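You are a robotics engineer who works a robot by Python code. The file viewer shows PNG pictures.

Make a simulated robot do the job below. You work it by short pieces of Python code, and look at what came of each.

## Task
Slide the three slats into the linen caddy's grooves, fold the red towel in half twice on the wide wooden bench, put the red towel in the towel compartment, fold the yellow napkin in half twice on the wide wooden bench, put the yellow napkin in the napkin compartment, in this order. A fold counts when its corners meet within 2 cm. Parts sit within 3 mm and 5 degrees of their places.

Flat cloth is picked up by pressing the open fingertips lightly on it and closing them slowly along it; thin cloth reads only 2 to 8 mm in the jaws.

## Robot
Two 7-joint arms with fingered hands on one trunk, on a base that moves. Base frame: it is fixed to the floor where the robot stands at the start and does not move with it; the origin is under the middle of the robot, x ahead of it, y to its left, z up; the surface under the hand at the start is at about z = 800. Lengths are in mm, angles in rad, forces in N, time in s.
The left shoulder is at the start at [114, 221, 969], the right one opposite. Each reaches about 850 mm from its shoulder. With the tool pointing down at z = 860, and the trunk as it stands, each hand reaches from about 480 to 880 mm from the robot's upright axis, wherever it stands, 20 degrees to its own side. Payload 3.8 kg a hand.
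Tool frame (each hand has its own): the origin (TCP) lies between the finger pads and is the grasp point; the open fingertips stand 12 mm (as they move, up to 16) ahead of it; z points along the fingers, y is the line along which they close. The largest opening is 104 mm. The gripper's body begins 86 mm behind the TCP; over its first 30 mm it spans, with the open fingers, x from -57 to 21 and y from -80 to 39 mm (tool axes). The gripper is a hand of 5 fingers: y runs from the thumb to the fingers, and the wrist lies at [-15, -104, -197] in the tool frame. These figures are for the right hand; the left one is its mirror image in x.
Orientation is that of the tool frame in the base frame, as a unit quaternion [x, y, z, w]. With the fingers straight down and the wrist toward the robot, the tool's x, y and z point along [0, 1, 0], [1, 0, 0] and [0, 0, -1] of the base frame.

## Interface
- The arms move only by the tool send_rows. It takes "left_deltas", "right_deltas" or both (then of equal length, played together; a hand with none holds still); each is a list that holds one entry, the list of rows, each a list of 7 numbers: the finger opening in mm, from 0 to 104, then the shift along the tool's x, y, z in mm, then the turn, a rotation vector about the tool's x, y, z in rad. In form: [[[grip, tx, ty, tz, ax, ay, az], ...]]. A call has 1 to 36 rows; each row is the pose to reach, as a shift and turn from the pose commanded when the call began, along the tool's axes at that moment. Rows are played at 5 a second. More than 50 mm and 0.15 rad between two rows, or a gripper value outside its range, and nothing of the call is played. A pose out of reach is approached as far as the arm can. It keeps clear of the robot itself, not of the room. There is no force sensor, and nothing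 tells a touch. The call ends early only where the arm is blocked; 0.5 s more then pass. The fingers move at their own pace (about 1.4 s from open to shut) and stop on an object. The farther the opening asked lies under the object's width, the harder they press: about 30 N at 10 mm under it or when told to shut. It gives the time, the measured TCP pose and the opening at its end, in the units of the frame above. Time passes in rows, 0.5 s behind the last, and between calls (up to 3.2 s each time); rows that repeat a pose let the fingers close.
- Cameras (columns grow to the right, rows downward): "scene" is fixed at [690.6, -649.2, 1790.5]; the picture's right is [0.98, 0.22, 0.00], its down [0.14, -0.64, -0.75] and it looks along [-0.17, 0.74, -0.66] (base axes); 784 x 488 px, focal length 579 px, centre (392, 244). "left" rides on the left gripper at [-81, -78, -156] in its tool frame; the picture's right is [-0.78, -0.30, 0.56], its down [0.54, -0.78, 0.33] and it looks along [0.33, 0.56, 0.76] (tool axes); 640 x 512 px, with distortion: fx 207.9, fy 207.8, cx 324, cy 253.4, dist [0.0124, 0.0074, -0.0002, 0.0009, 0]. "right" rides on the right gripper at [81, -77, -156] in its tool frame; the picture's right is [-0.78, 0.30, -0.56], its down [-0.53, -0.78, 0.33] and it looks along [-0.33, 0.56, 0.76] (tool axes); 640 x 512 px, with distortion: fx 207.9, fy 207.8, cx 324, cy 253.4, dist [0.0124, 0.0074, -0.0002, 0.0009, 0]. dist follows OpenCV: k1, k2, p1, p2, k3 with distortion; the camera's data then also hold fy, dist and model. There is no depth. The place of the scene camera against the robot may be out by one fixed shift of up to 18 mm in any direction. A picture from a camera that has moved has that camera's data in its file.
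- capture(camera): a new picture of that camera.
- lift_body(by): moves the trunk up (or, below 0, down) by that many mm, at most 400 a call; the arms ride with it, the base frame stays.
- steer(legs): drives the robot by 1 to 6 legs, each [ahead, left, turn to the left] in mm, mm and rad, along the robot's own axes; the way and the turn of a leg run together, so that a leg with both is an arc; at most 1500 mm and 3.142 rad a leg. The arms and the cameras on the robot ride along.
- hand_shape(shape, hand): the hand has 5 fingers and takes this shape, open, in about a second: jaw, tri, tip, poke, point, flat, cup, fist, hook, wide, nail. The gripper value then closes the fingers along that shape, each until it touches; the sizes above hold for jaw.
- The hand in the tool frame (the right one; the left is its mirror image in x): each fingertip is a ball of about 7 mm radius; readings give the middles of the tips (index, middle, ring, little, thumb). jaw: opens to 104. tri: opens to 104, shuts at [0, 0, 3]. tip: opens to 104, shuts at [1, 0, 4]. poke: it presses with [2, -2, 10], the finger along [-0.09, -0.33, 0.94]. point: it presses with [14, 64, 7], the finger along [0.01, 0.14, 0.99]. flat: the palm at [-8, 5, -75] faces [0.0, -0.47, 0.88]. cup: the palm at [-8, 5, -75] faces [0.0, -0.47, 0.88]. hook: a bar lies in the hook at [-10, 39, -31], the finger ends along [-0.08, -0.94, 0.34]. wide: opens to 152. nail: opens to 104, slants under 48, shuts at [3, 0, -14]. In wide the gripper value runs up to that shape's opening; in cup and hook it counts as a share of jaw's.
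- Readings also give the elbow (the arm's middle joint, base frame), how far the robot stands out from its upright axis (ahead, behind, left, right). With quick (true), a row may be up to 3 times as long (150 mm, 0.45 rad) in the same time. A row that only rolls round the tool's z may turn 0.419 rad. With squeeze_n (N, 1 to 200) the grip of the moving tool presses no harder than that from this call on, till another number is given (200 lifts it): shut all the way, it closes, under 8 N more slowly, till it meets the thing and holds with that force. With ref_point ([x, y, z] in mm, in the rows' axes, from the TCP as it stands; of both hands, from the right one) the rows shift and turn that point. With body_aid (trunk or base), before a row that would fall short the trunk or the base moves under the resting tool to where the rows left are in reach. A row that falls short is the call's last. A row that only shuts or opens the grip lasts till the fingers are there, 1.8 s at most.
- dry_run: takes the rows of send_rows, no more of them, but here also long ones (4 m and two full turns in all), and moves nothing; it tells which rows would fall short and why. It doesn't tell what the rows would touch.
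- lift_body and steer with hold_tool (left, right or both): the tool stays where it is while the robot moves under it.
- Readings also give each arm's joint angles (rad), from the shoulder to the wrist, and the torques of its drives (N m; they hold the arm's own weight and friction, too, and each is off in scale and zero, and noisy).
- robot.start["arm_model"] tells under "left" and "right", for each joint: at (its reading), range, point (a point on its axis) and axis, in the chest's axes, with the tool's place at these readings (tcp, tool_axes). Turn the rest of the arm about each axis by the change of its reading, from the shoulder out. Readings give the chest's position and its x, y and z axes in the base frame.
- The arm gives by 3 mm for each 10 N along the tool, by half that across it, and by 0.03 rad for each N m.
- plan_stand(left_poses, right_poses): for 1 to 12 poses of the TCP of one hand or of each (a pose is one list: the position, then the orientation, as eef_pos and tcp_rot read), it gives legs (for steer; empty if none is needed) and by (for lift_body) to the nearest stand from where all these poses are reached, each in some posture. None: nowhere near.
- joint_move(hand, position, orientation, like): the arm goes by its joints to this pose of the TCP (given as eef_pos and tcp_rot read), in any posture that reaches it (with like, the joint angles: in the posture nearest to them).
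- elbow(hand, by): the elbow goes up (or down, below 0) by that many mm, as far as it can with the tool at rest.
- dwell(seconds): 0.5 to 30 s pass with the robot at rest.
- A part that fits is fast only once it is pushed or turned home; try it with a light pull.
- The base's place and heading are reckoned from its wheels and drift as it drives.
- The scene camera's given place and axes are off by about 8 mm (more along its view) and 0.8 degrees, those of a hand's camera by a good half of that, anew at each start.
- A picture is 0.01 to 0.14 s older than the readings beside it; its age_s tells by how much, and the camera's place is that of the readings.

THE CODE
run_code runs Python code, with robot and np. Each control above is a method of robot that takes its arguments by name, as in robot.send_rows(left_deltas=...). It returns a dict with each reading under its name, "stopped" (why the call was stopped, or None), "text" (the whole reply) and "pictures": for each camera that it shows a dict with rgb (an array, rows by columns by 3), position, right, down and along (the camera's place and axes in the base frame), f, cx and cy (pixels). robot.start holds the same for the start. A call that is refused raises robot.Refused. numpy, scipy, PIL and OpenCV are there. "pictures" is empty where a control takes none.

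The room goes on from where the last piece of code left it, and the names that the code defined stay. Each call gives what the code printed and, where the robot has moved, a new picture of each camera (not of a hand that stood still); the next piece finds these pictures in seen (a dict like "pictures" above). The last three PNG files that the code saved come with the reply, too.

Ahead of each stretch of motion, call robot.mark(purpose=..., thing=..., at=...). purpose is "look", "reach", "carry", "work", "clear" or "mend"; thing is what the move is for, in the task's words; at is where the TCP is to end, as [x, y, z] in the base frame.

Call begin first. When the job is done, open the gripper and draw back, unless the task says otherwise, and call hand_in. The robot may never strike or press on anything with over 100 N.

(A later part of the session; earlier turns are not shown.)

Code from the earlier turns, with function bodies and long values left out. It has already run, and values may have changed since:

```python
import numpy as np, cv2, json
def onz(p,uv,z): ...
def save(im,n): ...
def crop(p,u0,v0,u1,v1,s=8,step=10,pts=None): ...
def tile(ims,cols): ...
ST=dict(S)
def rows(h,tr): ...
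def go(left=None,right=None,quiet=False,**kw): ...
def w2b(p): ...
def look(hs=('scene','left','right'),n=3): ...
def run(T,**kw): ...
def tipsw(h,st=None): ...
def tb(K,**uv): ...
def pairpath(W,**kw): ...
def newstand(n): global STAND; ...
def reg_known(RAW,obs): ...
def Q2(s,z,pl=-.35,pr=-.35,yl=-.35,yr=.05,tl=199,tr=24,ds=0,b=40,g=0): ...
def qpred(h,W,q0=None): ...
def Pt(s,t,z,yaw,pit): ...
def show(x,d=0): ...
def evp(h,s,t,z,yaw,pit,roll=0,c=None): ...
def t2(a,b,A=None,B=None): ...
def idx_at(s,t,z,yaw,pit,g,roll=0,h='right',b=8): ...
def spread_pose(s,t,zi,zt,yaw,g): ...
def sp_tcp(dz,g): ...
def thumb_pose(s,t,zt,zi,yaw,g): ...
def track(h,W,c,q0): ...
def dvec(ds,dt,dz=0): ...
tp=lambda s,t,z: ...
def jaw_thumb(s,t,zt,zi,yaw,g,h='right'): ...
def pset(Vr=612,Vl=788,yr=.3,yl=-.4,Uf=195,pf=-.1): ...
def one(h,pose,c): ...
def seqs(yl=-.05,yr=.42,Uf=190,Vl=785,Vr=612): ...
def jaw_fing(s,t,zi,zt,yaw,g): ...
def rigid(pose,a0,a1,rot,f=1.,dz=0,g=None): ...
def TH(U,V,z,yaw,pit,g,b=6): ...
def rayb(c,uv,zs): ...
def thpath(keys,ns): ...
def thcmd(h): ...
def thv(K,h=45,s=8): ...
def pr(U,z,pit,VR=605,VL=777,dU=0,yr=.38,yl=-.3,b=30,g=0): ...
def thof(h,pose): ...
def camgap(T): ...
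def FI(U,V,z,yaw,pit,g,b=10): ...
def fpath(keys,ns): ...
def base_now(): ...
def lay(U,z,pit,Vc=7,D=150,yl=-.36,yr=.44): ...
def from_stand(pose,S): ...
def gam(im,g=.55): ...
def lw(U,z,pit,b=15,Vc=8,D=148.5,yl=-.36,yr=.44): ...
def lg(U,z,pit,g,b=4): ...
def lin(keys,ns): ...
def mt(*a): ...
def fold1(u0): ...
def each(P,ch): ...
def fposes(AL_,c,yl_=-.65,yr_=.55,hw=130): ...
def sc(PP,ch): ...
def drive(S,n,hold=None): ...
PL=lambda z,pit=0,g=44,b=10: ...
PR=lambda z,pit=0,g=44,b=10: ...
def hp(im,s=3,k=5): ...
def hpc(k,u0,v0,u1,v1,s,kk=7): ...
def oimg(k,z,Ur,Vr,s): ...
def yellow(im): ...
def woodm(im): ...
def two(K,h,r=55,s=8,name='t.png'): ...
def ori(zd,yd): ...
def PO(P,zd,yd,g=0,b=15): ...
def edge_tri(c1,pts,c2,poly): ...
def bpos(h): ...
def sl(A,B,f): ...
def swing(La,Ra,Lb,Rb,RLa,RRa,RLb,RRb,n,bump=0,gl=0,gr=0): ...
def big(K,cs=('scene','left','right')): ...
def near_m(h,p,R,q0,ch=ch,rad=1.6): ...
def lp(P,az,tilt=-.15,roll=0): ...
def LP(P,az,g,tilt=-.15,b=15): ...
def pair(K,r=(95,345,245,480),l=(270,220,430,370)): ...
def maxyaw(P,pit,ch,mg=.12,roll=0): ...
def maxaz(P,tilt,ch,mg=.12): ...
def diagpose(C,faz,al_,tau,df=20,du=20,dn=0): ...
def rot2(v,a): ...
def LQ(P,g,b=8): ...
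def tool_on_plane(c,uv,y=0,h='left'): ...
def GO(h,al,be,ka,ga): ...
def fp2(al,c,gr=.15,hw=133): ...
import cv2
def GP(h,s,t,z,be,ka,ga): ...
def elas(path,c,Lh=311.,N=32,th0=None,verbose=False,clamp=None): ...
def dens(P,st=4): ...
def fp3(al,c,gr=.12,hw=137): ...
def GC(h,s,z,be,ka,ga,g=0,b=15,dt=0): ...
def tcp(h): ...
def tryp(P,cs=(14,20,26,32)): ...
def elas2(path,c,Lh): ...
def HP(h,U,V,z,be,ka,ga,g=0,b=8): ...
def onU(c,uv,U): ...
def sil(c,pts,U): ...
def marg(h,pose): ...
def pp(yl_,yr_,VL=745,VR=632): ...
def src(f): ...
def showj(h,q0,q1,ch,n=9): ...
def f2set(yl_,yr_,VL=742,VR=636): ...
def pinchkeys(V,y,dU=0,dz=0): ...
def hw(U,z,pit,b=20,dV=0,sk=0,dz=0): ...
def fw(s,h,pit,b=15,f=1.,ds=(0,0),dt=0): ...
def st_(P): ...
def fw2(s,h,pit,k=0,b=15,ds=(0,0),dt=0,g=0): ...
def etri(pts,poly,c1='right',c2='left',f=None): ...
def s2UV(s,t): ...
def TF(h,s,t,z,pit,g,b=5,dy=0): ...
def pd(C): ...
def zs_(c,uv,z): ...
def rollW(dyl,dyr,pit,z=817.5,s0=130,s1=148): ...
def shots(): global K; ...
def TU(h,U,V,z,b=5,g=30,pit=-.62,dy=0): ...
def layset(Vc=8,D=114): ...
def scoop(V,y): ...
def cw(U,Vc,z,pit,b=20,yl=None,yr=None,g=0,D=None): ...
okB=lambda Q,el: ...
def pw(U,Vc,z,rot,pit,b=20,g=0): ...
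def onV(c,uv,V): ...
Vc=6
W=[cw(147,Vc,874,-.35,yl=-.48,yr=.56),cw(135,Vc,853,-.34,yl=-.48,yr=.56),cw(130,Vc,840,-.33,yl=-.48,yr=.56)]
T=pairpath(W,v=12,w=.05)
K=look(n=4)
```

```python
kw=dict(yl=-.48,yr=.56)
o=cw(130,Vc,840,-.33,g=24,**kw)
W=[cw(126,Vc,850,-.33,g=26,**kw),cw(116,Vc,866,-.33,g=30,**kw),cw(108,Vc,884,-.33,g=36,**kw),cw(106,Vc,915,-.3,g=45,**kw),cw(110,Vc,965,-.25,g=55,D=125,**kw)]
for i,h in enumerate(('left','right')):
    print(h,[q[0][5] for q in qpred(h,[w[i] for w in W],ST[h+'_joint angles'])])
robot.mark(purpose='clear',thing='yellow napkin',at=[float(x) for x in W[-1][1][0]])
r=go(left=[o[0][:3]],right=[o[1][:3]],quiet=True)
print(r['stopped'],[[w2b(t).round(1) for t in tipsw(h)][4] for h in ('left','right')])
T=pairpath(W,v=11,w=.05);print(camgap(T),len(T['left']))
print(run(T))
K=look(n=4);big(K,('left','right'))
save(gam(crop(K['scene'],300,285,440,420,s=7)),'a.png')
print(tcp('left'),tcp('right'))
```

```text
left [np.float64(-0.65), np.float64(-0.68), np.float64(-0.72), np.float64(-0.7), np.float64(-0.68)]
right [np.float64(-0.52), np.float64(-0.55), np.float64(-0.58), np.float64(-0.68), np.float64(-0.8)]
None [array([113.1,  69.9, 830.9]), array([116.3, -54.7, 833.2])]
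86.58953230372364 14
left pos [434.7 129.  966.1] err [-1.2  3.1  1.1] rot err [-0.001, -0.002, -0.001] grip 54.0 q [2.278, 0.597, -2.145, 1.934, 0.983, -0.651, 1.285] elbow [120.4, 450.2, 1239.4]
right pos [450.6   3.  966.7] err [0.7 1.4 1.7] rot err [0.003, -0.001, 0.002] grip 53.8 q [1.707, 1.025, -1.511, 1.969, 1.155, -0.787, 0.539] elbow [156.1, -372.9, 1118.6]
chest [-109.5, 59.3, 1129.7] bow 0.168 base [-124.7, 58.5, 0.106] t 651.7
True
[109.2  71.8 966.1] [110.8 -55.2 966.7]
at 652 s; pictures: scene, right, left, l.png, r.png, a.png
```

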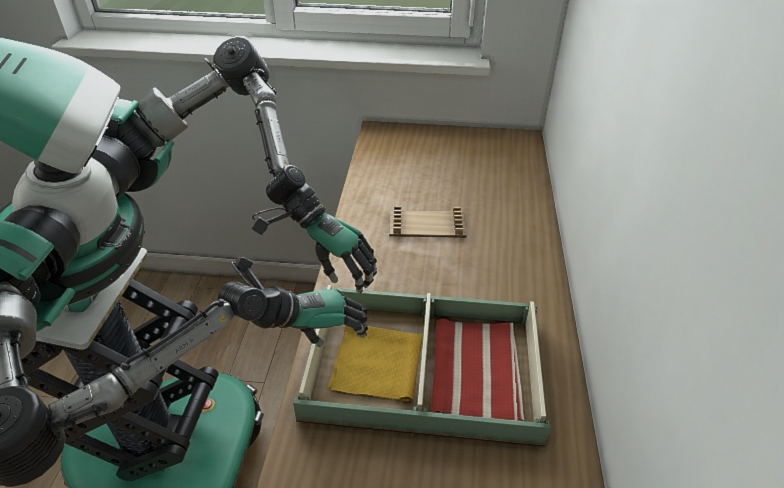

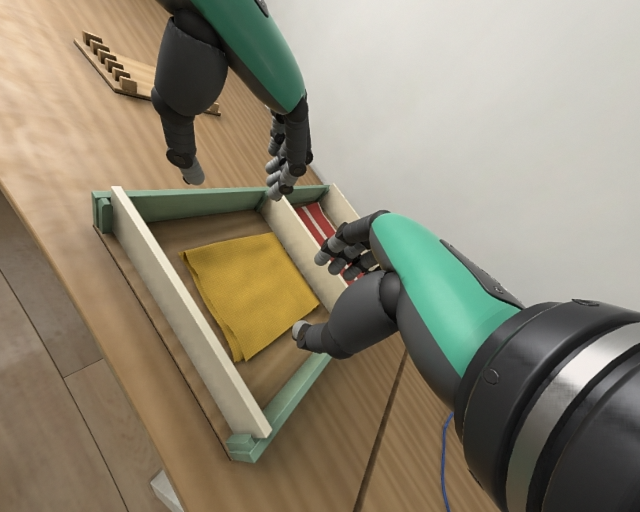

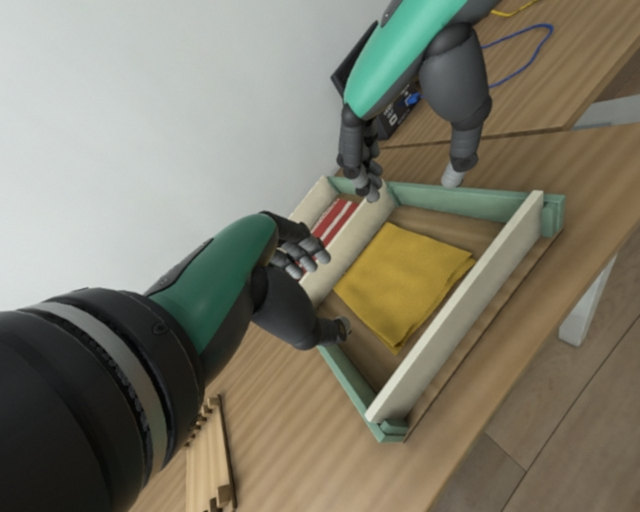

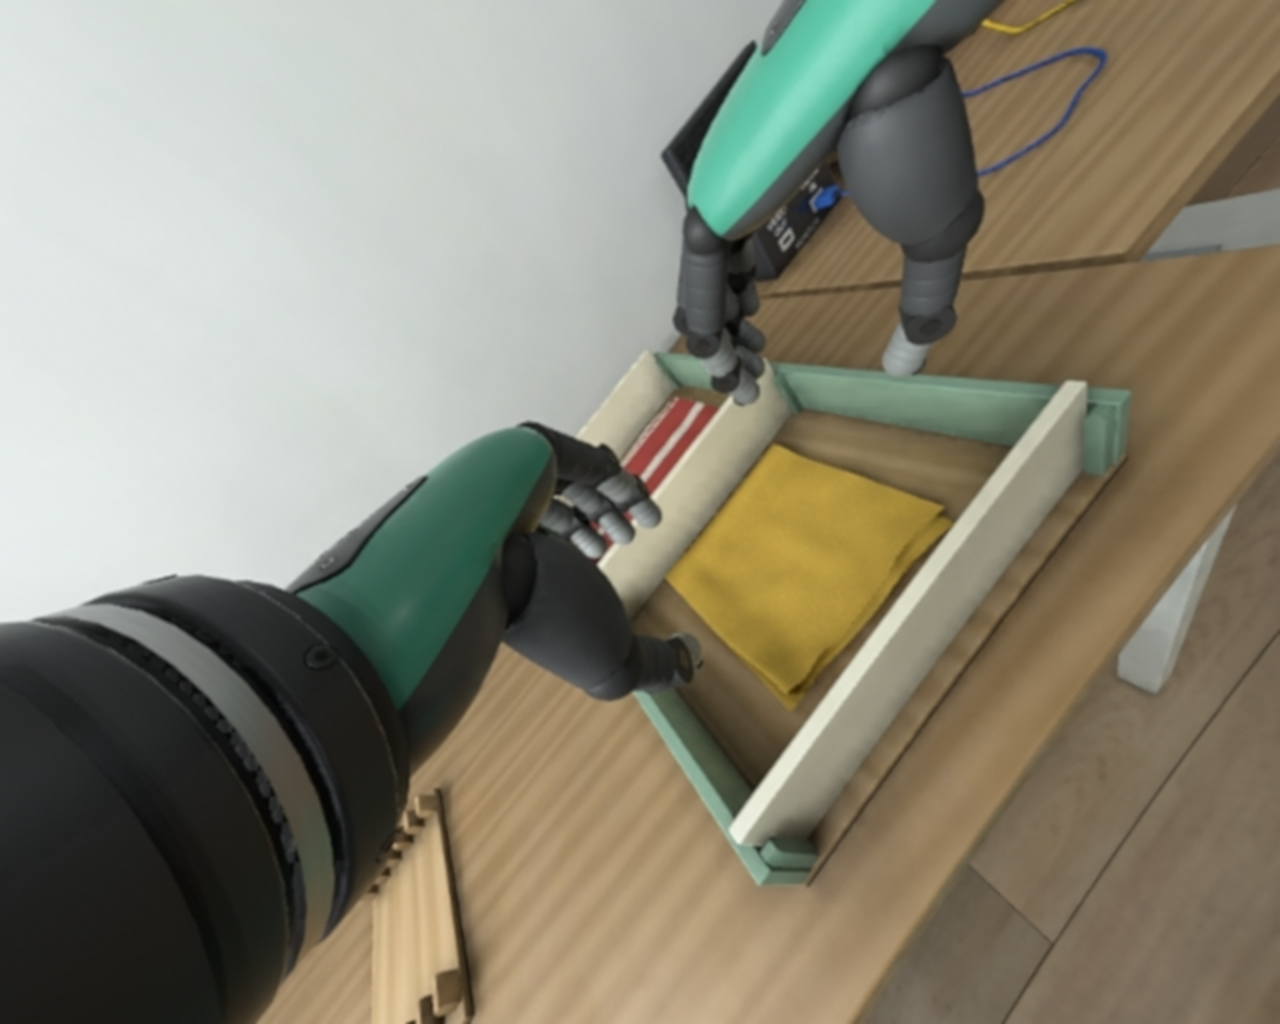

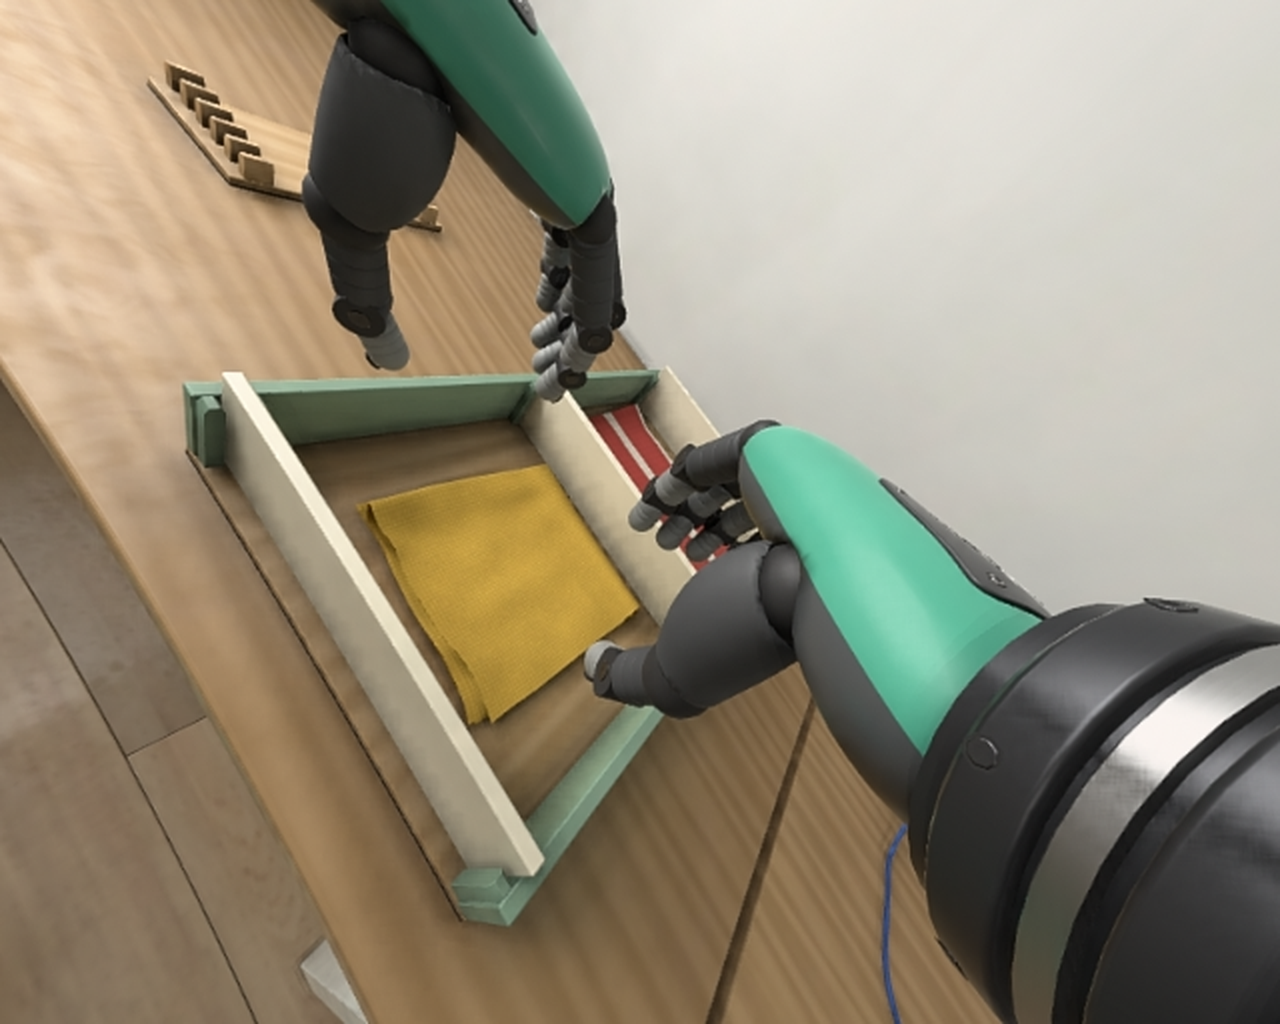

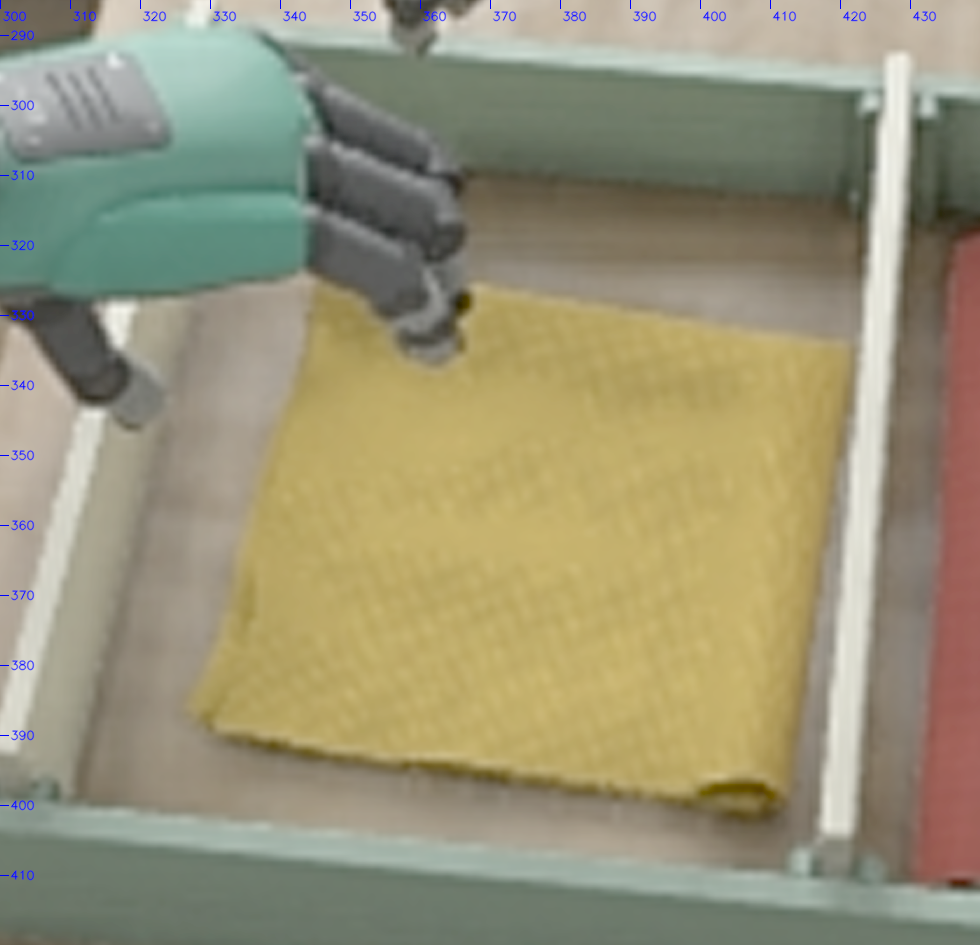

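```python
K=look(n=12)
ims=[crop(K['right'],218,325,268,370,s=14,step=5),crop(K['left'],440,240,490,285,s=14,step=5),crop(K['right'],170,240,220,285,s=14,step=5),crop(K['left'],375,320,425,365,s=14,step=5)]
save(tile([gam(i) for i in ims],2),'a.png')
save(gam(crop(K['scene'],318,362,358,398,s=22,step=5)),'b.png')
```

```text
at 652 s; pictures: a.png, b.png
```

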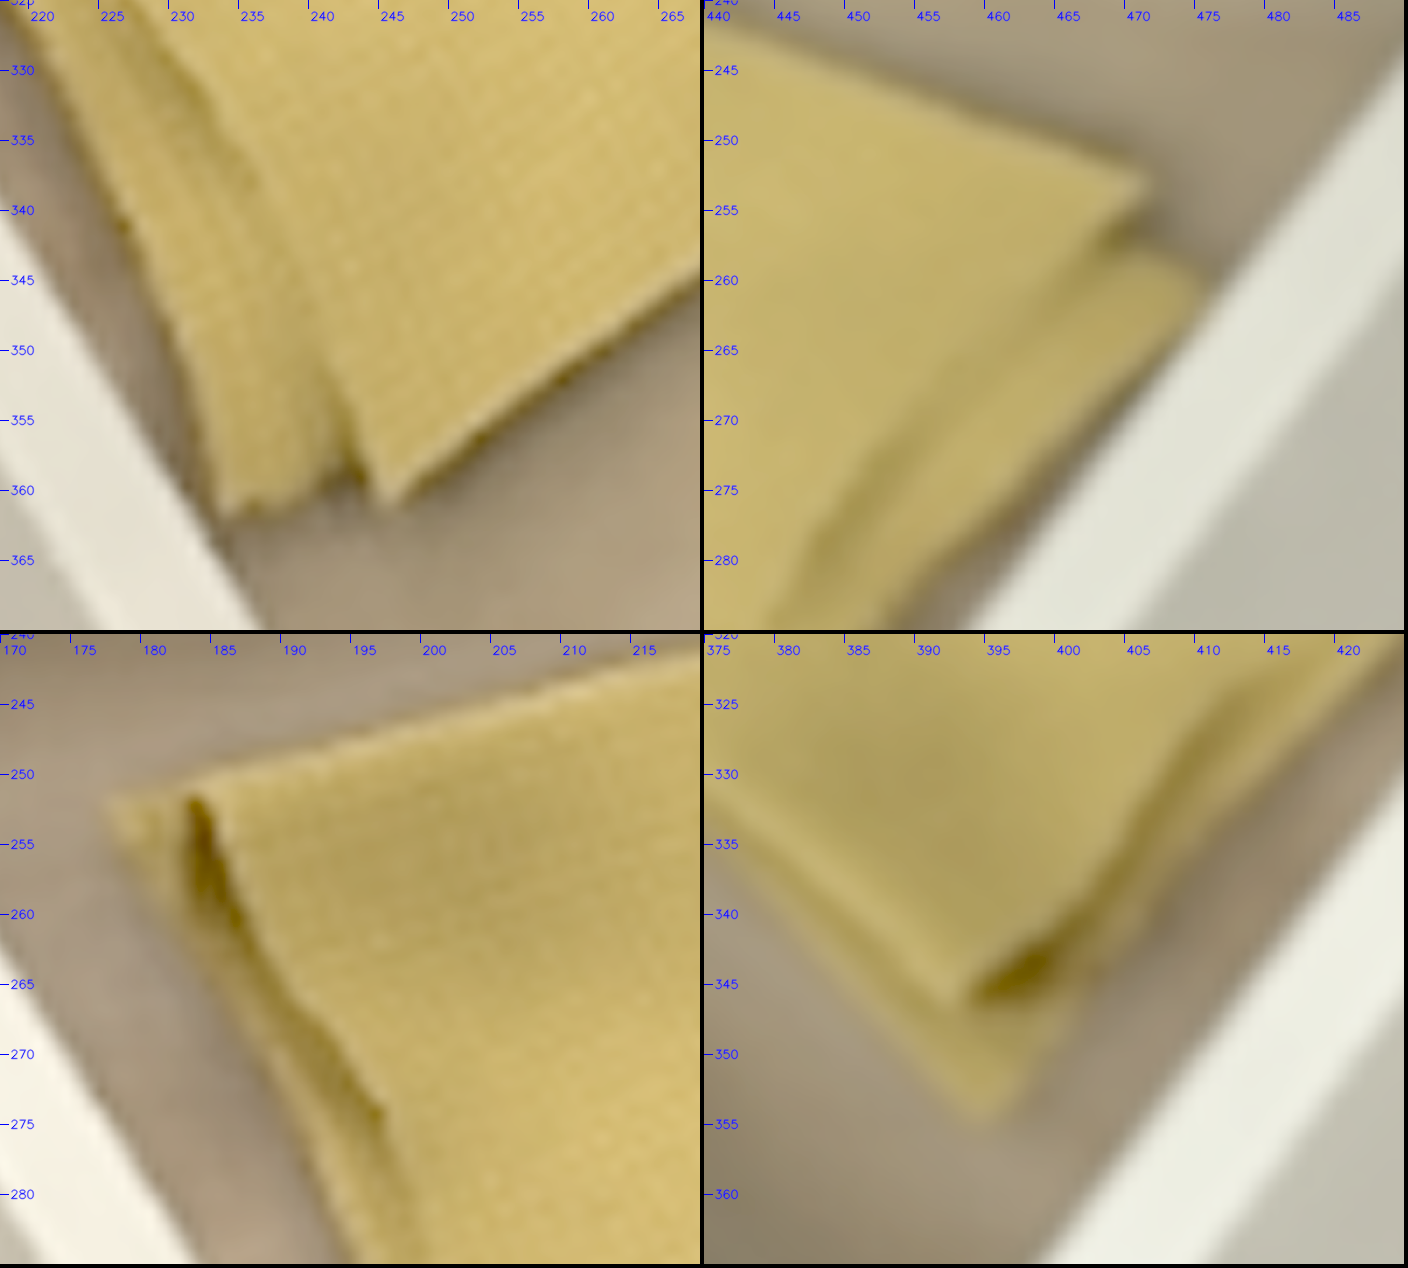

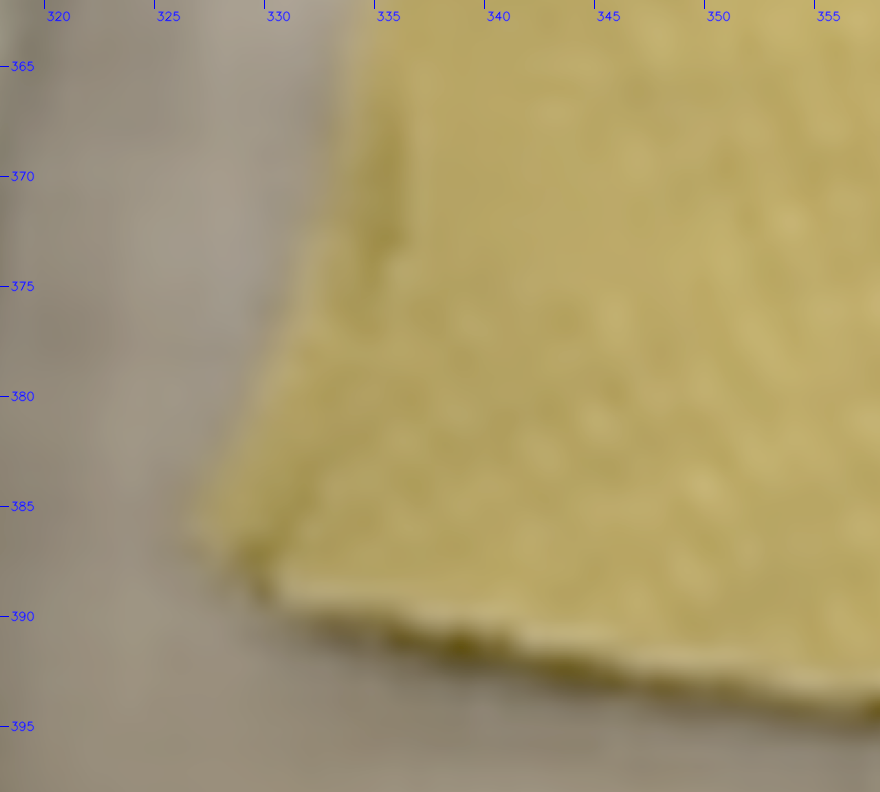

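```python
C={}
for n,uv in dict(TN=dict(right=(245.3,361.8),left=(472.3,253),scene=(330.3,389.3)),X=dict(right=(233.6,362.2),left=(476.5,261),scene=(326.3,386.3)),cT=dict(right=(184.5,250.5),left=(393,347)),cB=dict(right=(177.3,251.5),left=(394.7,355.7))).items():
    a=tb(K,**{c:uv[c] for c in ('left','right')});C[n]=a[0];print(n,a,tb(K,**uv) if 'scene' in uv else '')
pd(C)
def enh(c,box,s=16):
    im=crop(K[c],*box,s=s,step=5).astype(float)
    y=im[...,0]*.5+im[...,1]*.5
    lo,hi=np.percentile(y,[3,99]);g=np.clip((y-lo)/(hi-lo),0,1)*255
    return np.dstack([g]*3).astype(np.uint8)
save(tile([enh('right',(205,300,255,370),12),enh('left',(430,240,485,310),12)],2),'a.png')
save(tile([crop(K['right'],205,300,255,370,s=12,step=5),crop(K['left'],430,240,485,310,s=12,step=5)],2),'b.png')
```

```text
TN (array([ 92.5, -76.5, 814.8]), [[1.3, 0.5], [1.1, -1.0]]) (array([ 92.3, -76.4, 815.2]), [[1.0, -1.0], [1.4, 0.5], [0.1, -0.0]])
X (array([ 82.1, -67.9, 814.5]), [[1.9, 0.7], [1.6, -1.5]]) (array([ 82.7, -68.5, 812.7]), [[1.7, -1.1], [2.0, 0.9], [0.1, -0.1]])
cT (array([ 96.6,  84.2, 825.2]), [[0.6, 0.5], [0.7, -0.3]]) 
cB (array([ 94.8,  92.5, 810.9]), [[0.7, 0.6], [0.8, -0.4]]) 
{'TN-X': 13.5, 'TN-cT': 161.1, 'TN-cB': 169.1, 'X-cT': 153.2, 'X-cB': 160.9, 'cT-cB': 16.6}
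at 652 s; pictures: a.png, b.png
```

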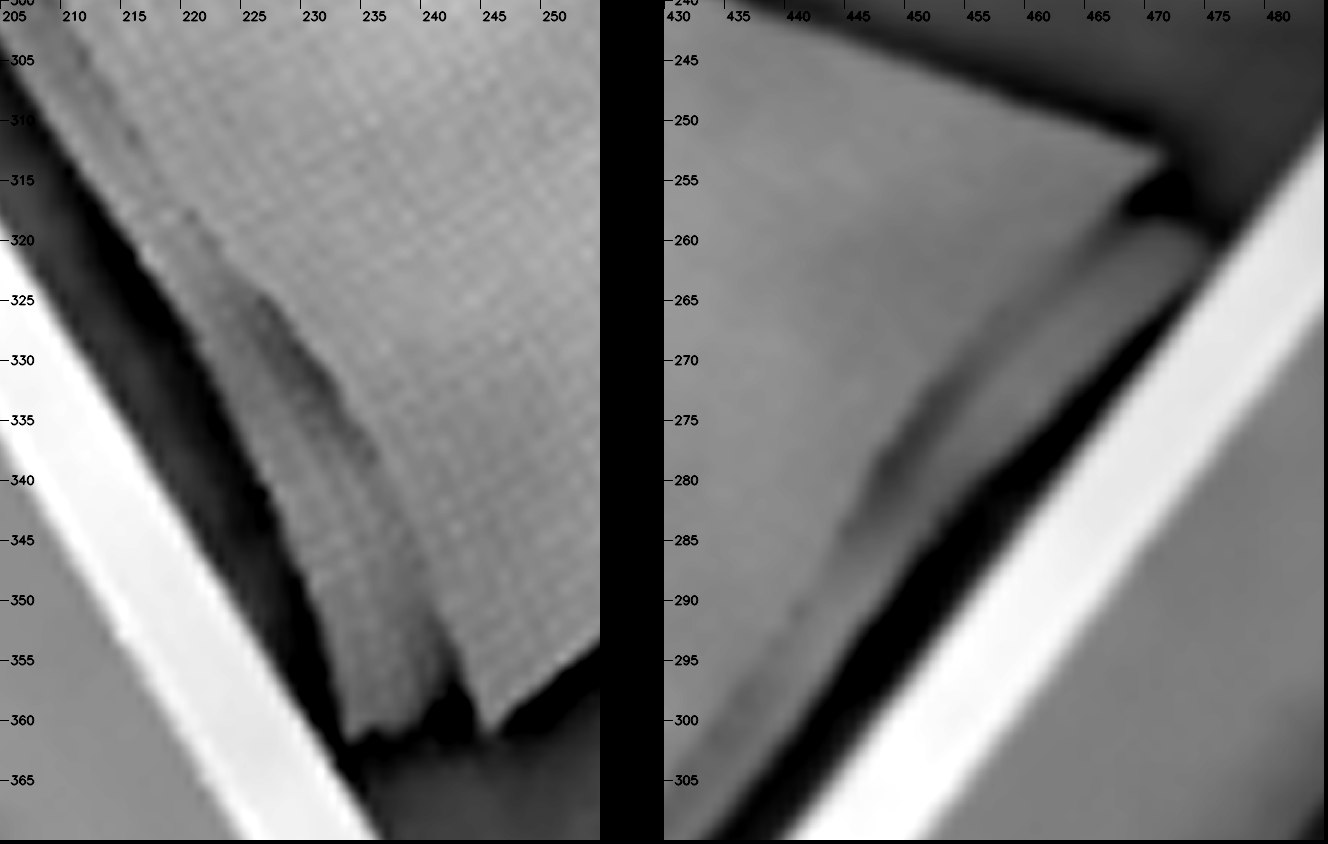

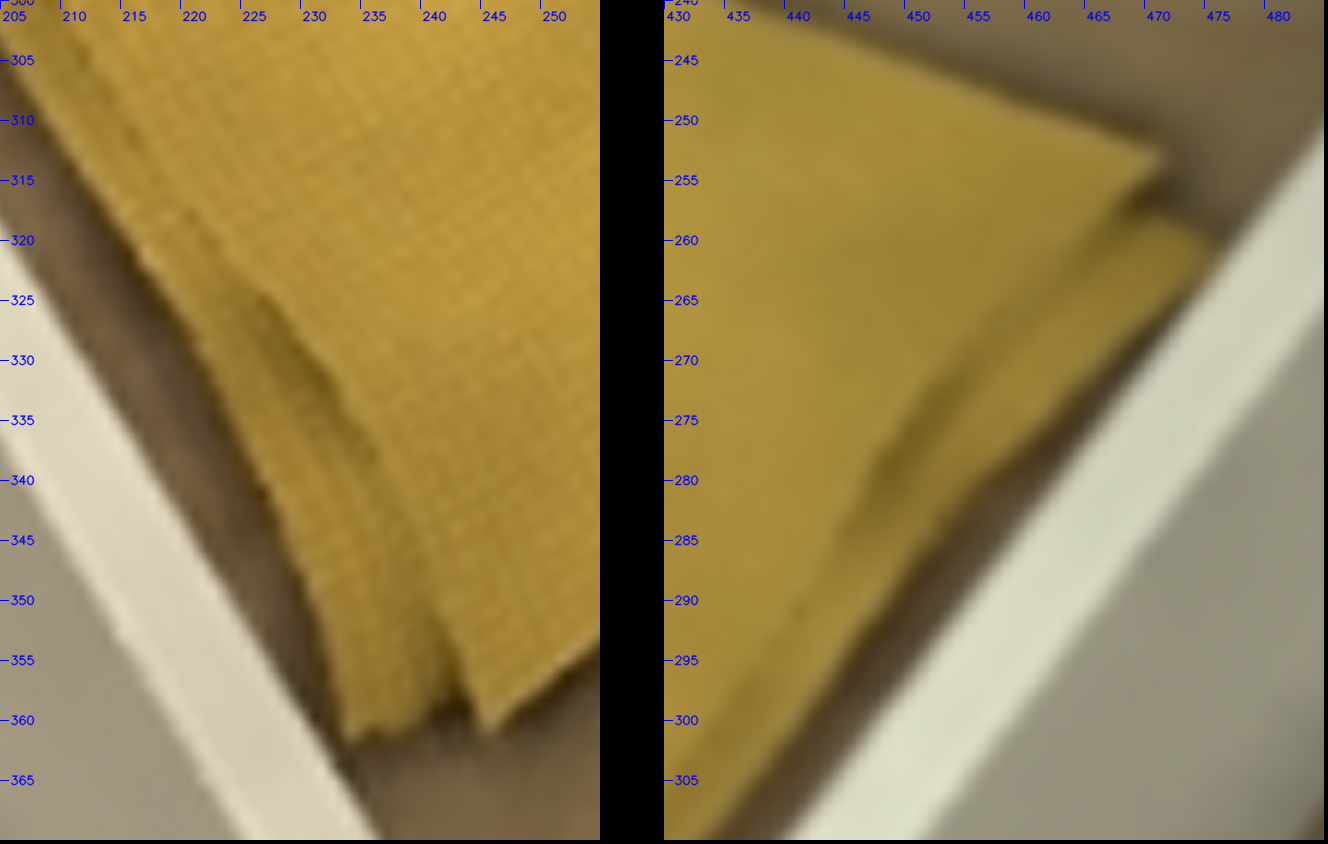

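```python
def capf(c,n=30): return np.mean([robot.capture(camera=c)['pictures'][c]['rgb'].astype(np.float32) for _ in range(n)],0)
F={c:capf(c) for c in ('right','left','scene')}
def enh2(c,box,s,lo,hi):
    u0,v0,u1,v1=box
    U,V=np.meshgrid(u0+np.arange((u1-u0)*s)/s,v0+np.arange((v1-v0)*s)/s)
    im=cv2.remap(F[c],U.astype(np.float32),V.astype(np.float32),cv2.INTER_LANCZOS4)
    y=im[...,0]*.5+im[...,1]*.5
    g=np.clip((y-lo)/(hi-lo),0,1)*255
    o=np.dstack([g]*3).astype(np.uint8).copy()
    for u in range(int(np.ceil(u0/5))*5,u1,5): cv2.putText(o,'|%d'%u,(int((u-u0)*s)-2,14),0,.4,(255,0,0),1)
    for v in range(int(np.ceil(v0/5))*5,v1,5): cv2.putText(o,'-%d'%v,(0,int((v-v0)*s)+4),0,.4,(255,0,0),1)
    return o
save(tile([enh2('right',(215,320,255,368),18,85,165),enh2('left',(440,245,482,293),18,85,165)],2),'a.png')
save(gam(crop(K['scene'],285,275,560,455,s=5,step=20)),'b.png')
```

```text
at 652 s; pictures: a.png, b.png
```

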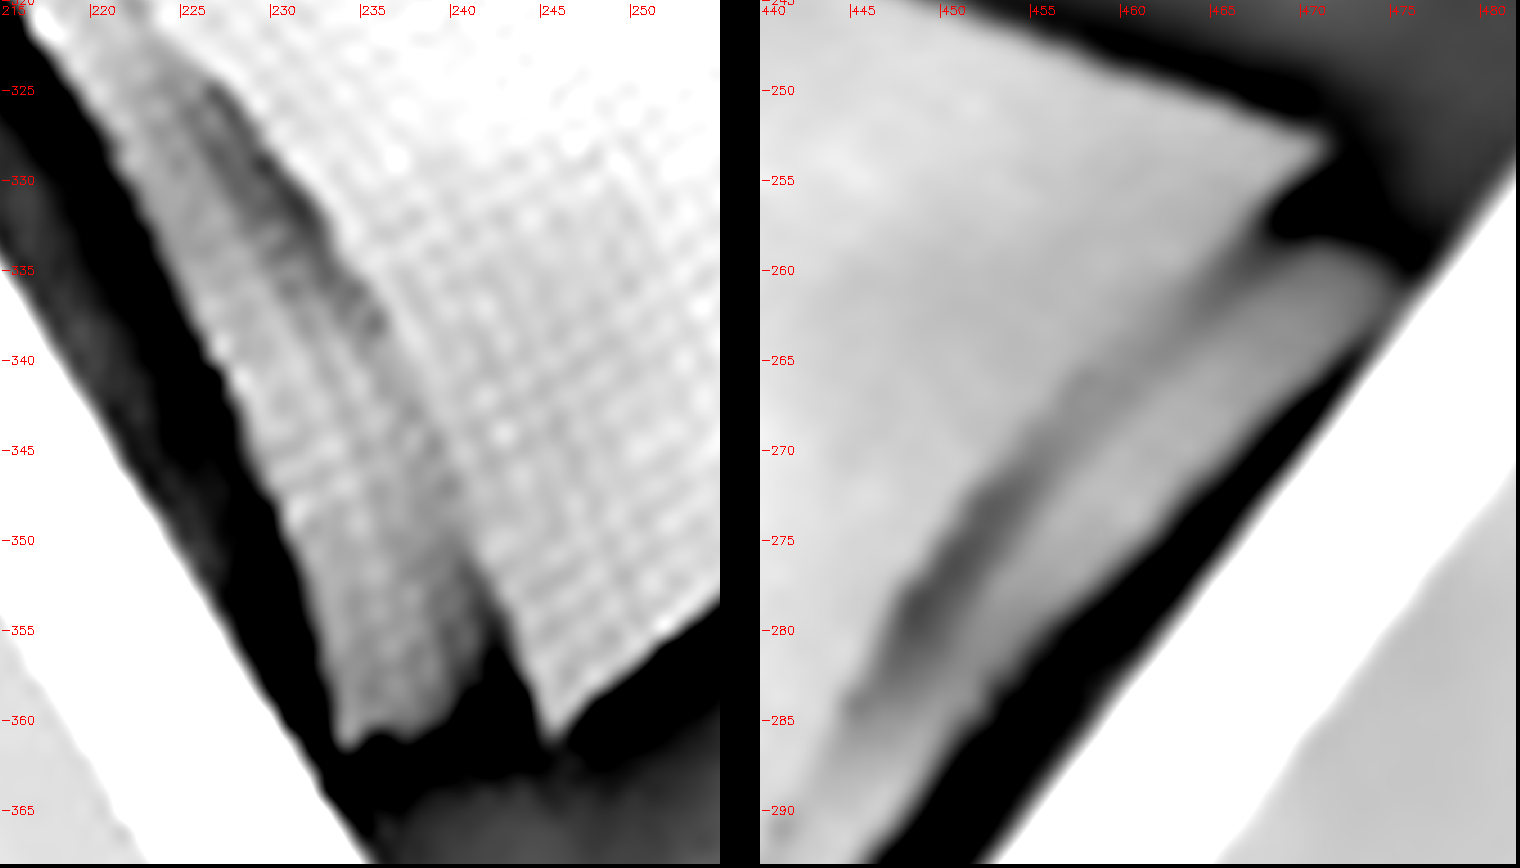

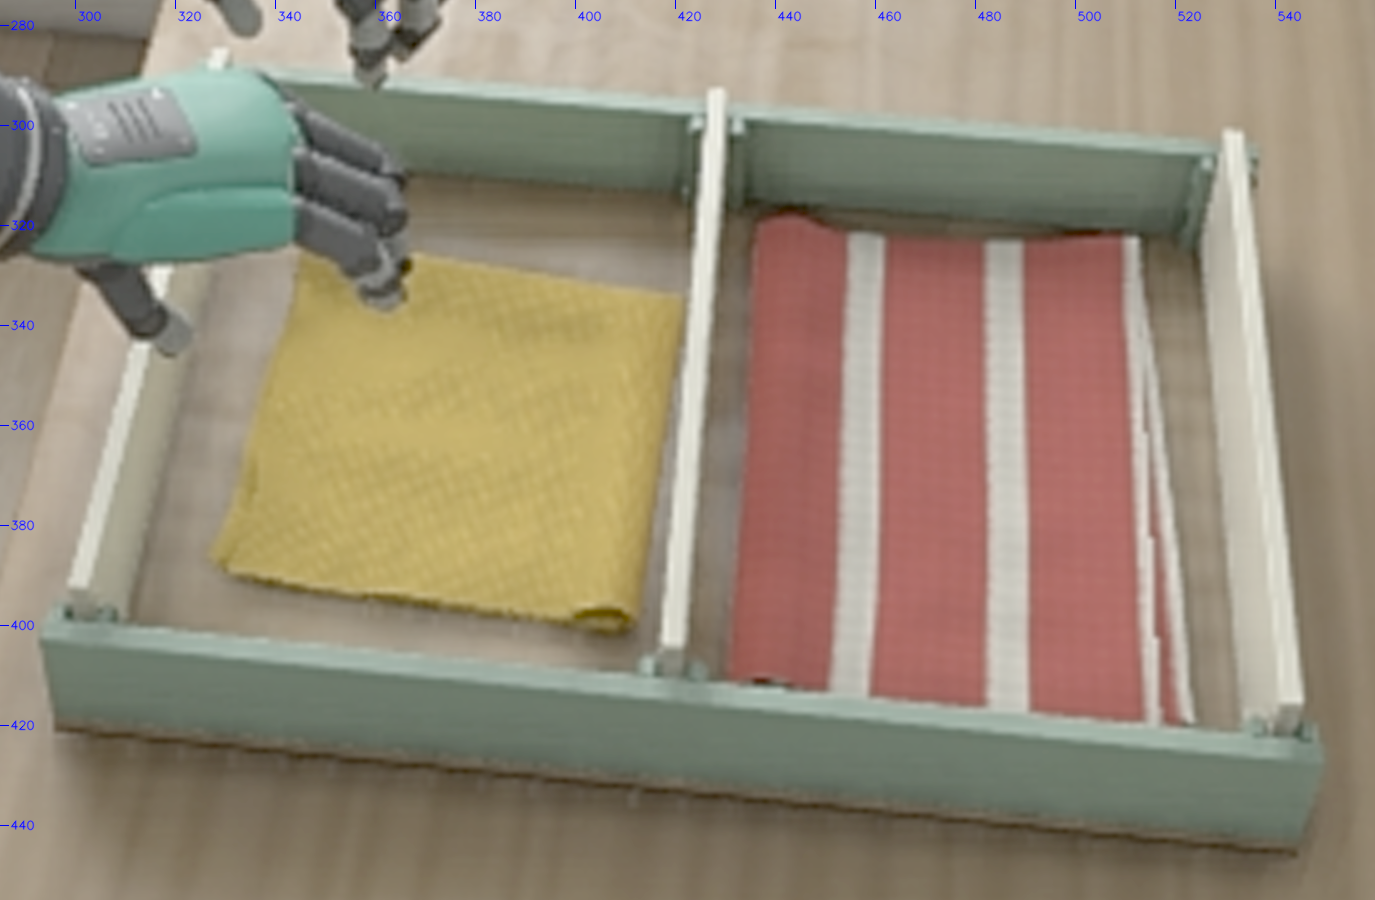

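```python
save(tile([crop(K['right'],100,175,135,205,s=14,step=5),crop(K['left'],355,400,390,430,s=14,step=5),crop(K['right'],250,418,285,448,s=14,step=5),crop(K['left'],520,180,555,210,s=14,step=5)],2),'a.png')
print(tb(K,right=(116.5,186.5),left=(367.3,417.5)),tb(K,right=(269.3,434),left=(537.5,190.8)))
print('far slat', tb(K,right=(333,183.7),scene=(531.5,301.2)), tb(K,left=(323.5,176),scene=(543.3,416)))
print('mid', [w2b(onz(K['scene'],uv,876)).round(1) for uv in [(428.3,292.8),(419.5,404.2)]])
W=[cw(75,Vc,1000,-.25,g=85,D=175,**kw),cw(20,Vc,1020,-.25,g=104,D=250,yl=-.45,yr=.5)]
for i,h in enumerate(('left','right')):
    print(h,qpred(h,[w[i] for w in W],ST[h+'_joint angles']))
T=pairpath(W,v=22,w=.06);print(camgap(T),len(T['left']))
print(robot.dry_run(**{h+'_deltas':[rows(h,T[h])] for h in T})['text'][:600])
```

```text
(array([ 52.6, 143.5, 877.7]), [[0.9, -0.2], [0.6, 0.7]]) (array([  53.4, -131.9,  875.8]), [[1.1, -1.5], [1.7, 0.3]])
far slat (array([486.8, 144.9, 874.7]), [[0.0, -0.8], [-0.1, 1.0]]) (array([ 488.3, -129.6,  874.2]), [[0.1, -0.0], [0.0, -0.1]])
mid [array([267.7, 147.1, 876. ]), array([ 269., -131.,  876.])]
left [(array([ 2.39,  0.72, -2.13,  2.08,  1.07, -0.71,  1.21]), array([-199.,  457., 1252.])), (array([ 2.48,  0.95, -2.11,  2.31,  1.11, -0.83,  1.18]), array([-244.,  504., 1241.]))]
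right [(array([ 1.81,  1.17, -1.52,  2.1 ,  1.27, -0.83,  0.5 ]), array([-264., -417., 1135.])), (array([ 1.99,  1.4 , -1.62,  2.3 ,  1.33, -0.88,  0.53]), array([-329., -441., 1142.]))]
101.61247179975895 8
every row is in reach
left fingertips at the last pose, as now bent (base frame): [[369.0, 162.0, 1025.0], [376.0, 178.0, 1025.0], [380.0, 195.0, 1029.0], [384.0, 208.0, 1041.0], [307.0, 191.0, 1008.0]]
right fingertips at the last pose, as now bent (base frame): [[393.0, -46.0, 1026.0], [402.0, -59.0, 1026.0], [412.0, -73.0, 1029.0], [420.0, -86.0, 1042.0], [341.0, -89.0, 1010.0]]
at 652 s; pictures: scene, a.png
```

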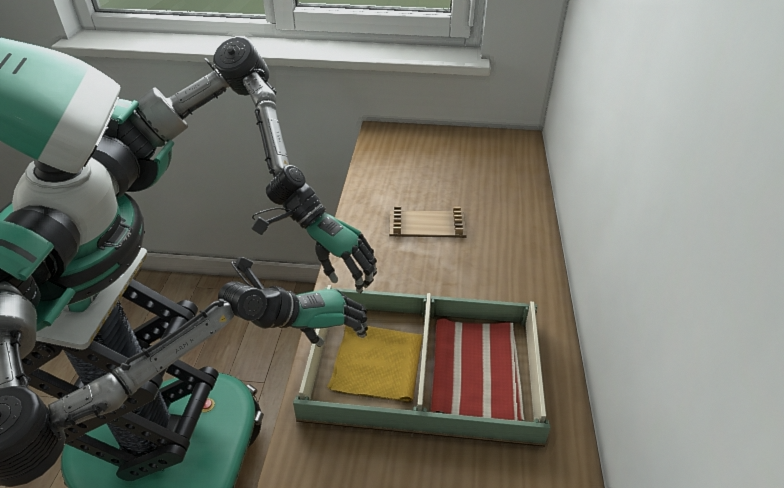

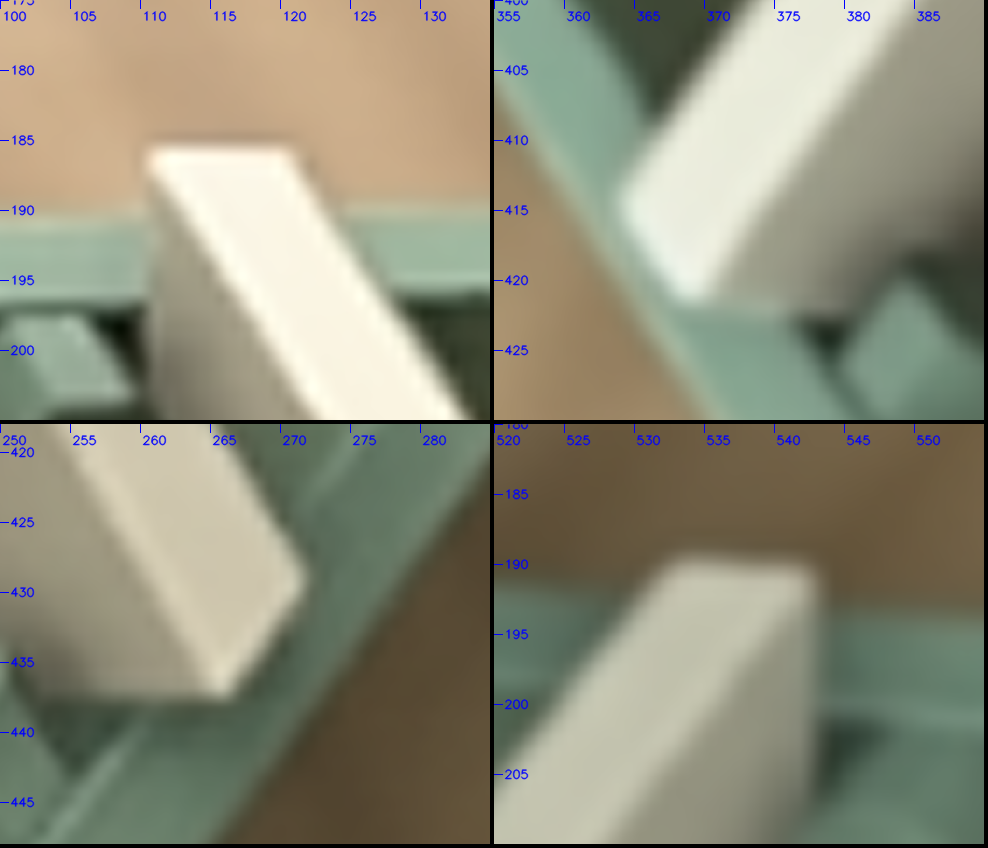

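```python
W=[cw(82,Vc,1000,-.25,g=85,D=170,**kw),cw(35,Vc,1025,-.25,g=104,D=235,yl=-.45,yr=.5)]
robot.mark(purpose='clear',thing='yellow napkin',at=[float(x) for x in W[-1][1][0]])
T=pairpath(W,v=18,w=.06)
print(run(T))
K=look(n=8);big(K,('left','right'))
save(gam(crop(K['scene'],285,275,560,455,s=5,step=20)),'b.png')
print(tcp('left'),tcp('right'))
```

```text
left pos [ 355.1  174.4 1025. ] err [-0.1  2.3  0. ] rot err [0.001, -0.002, -0.003] grip 103.7 q [2.501, 0.888, -2.152, 2.253, 1.129, -0.785, 1.18] elbow [39.7, 511.6, 1257.4]
right pos [ 383.2  -60.2 1026.5] err [1.6 1.2 1.5] rot err [0.003, 0.001, 0.006] grip 103.8 q [1.78, 1.332, -1.405, 2.246, 1.309, -0.916, 0.524] elbow [79.4, -422.6, 1136.5]
chest [-110.4, 59.4, 1132.7] bow 0.164 base [-124.6, 58.5, 0.106] t 653.9
True
[  35.1  125.8 1025. ] [  36.7 -110.5 1026.5]
at 654 s; pictures: scene, right, left, l.png, r.png, b.png
```

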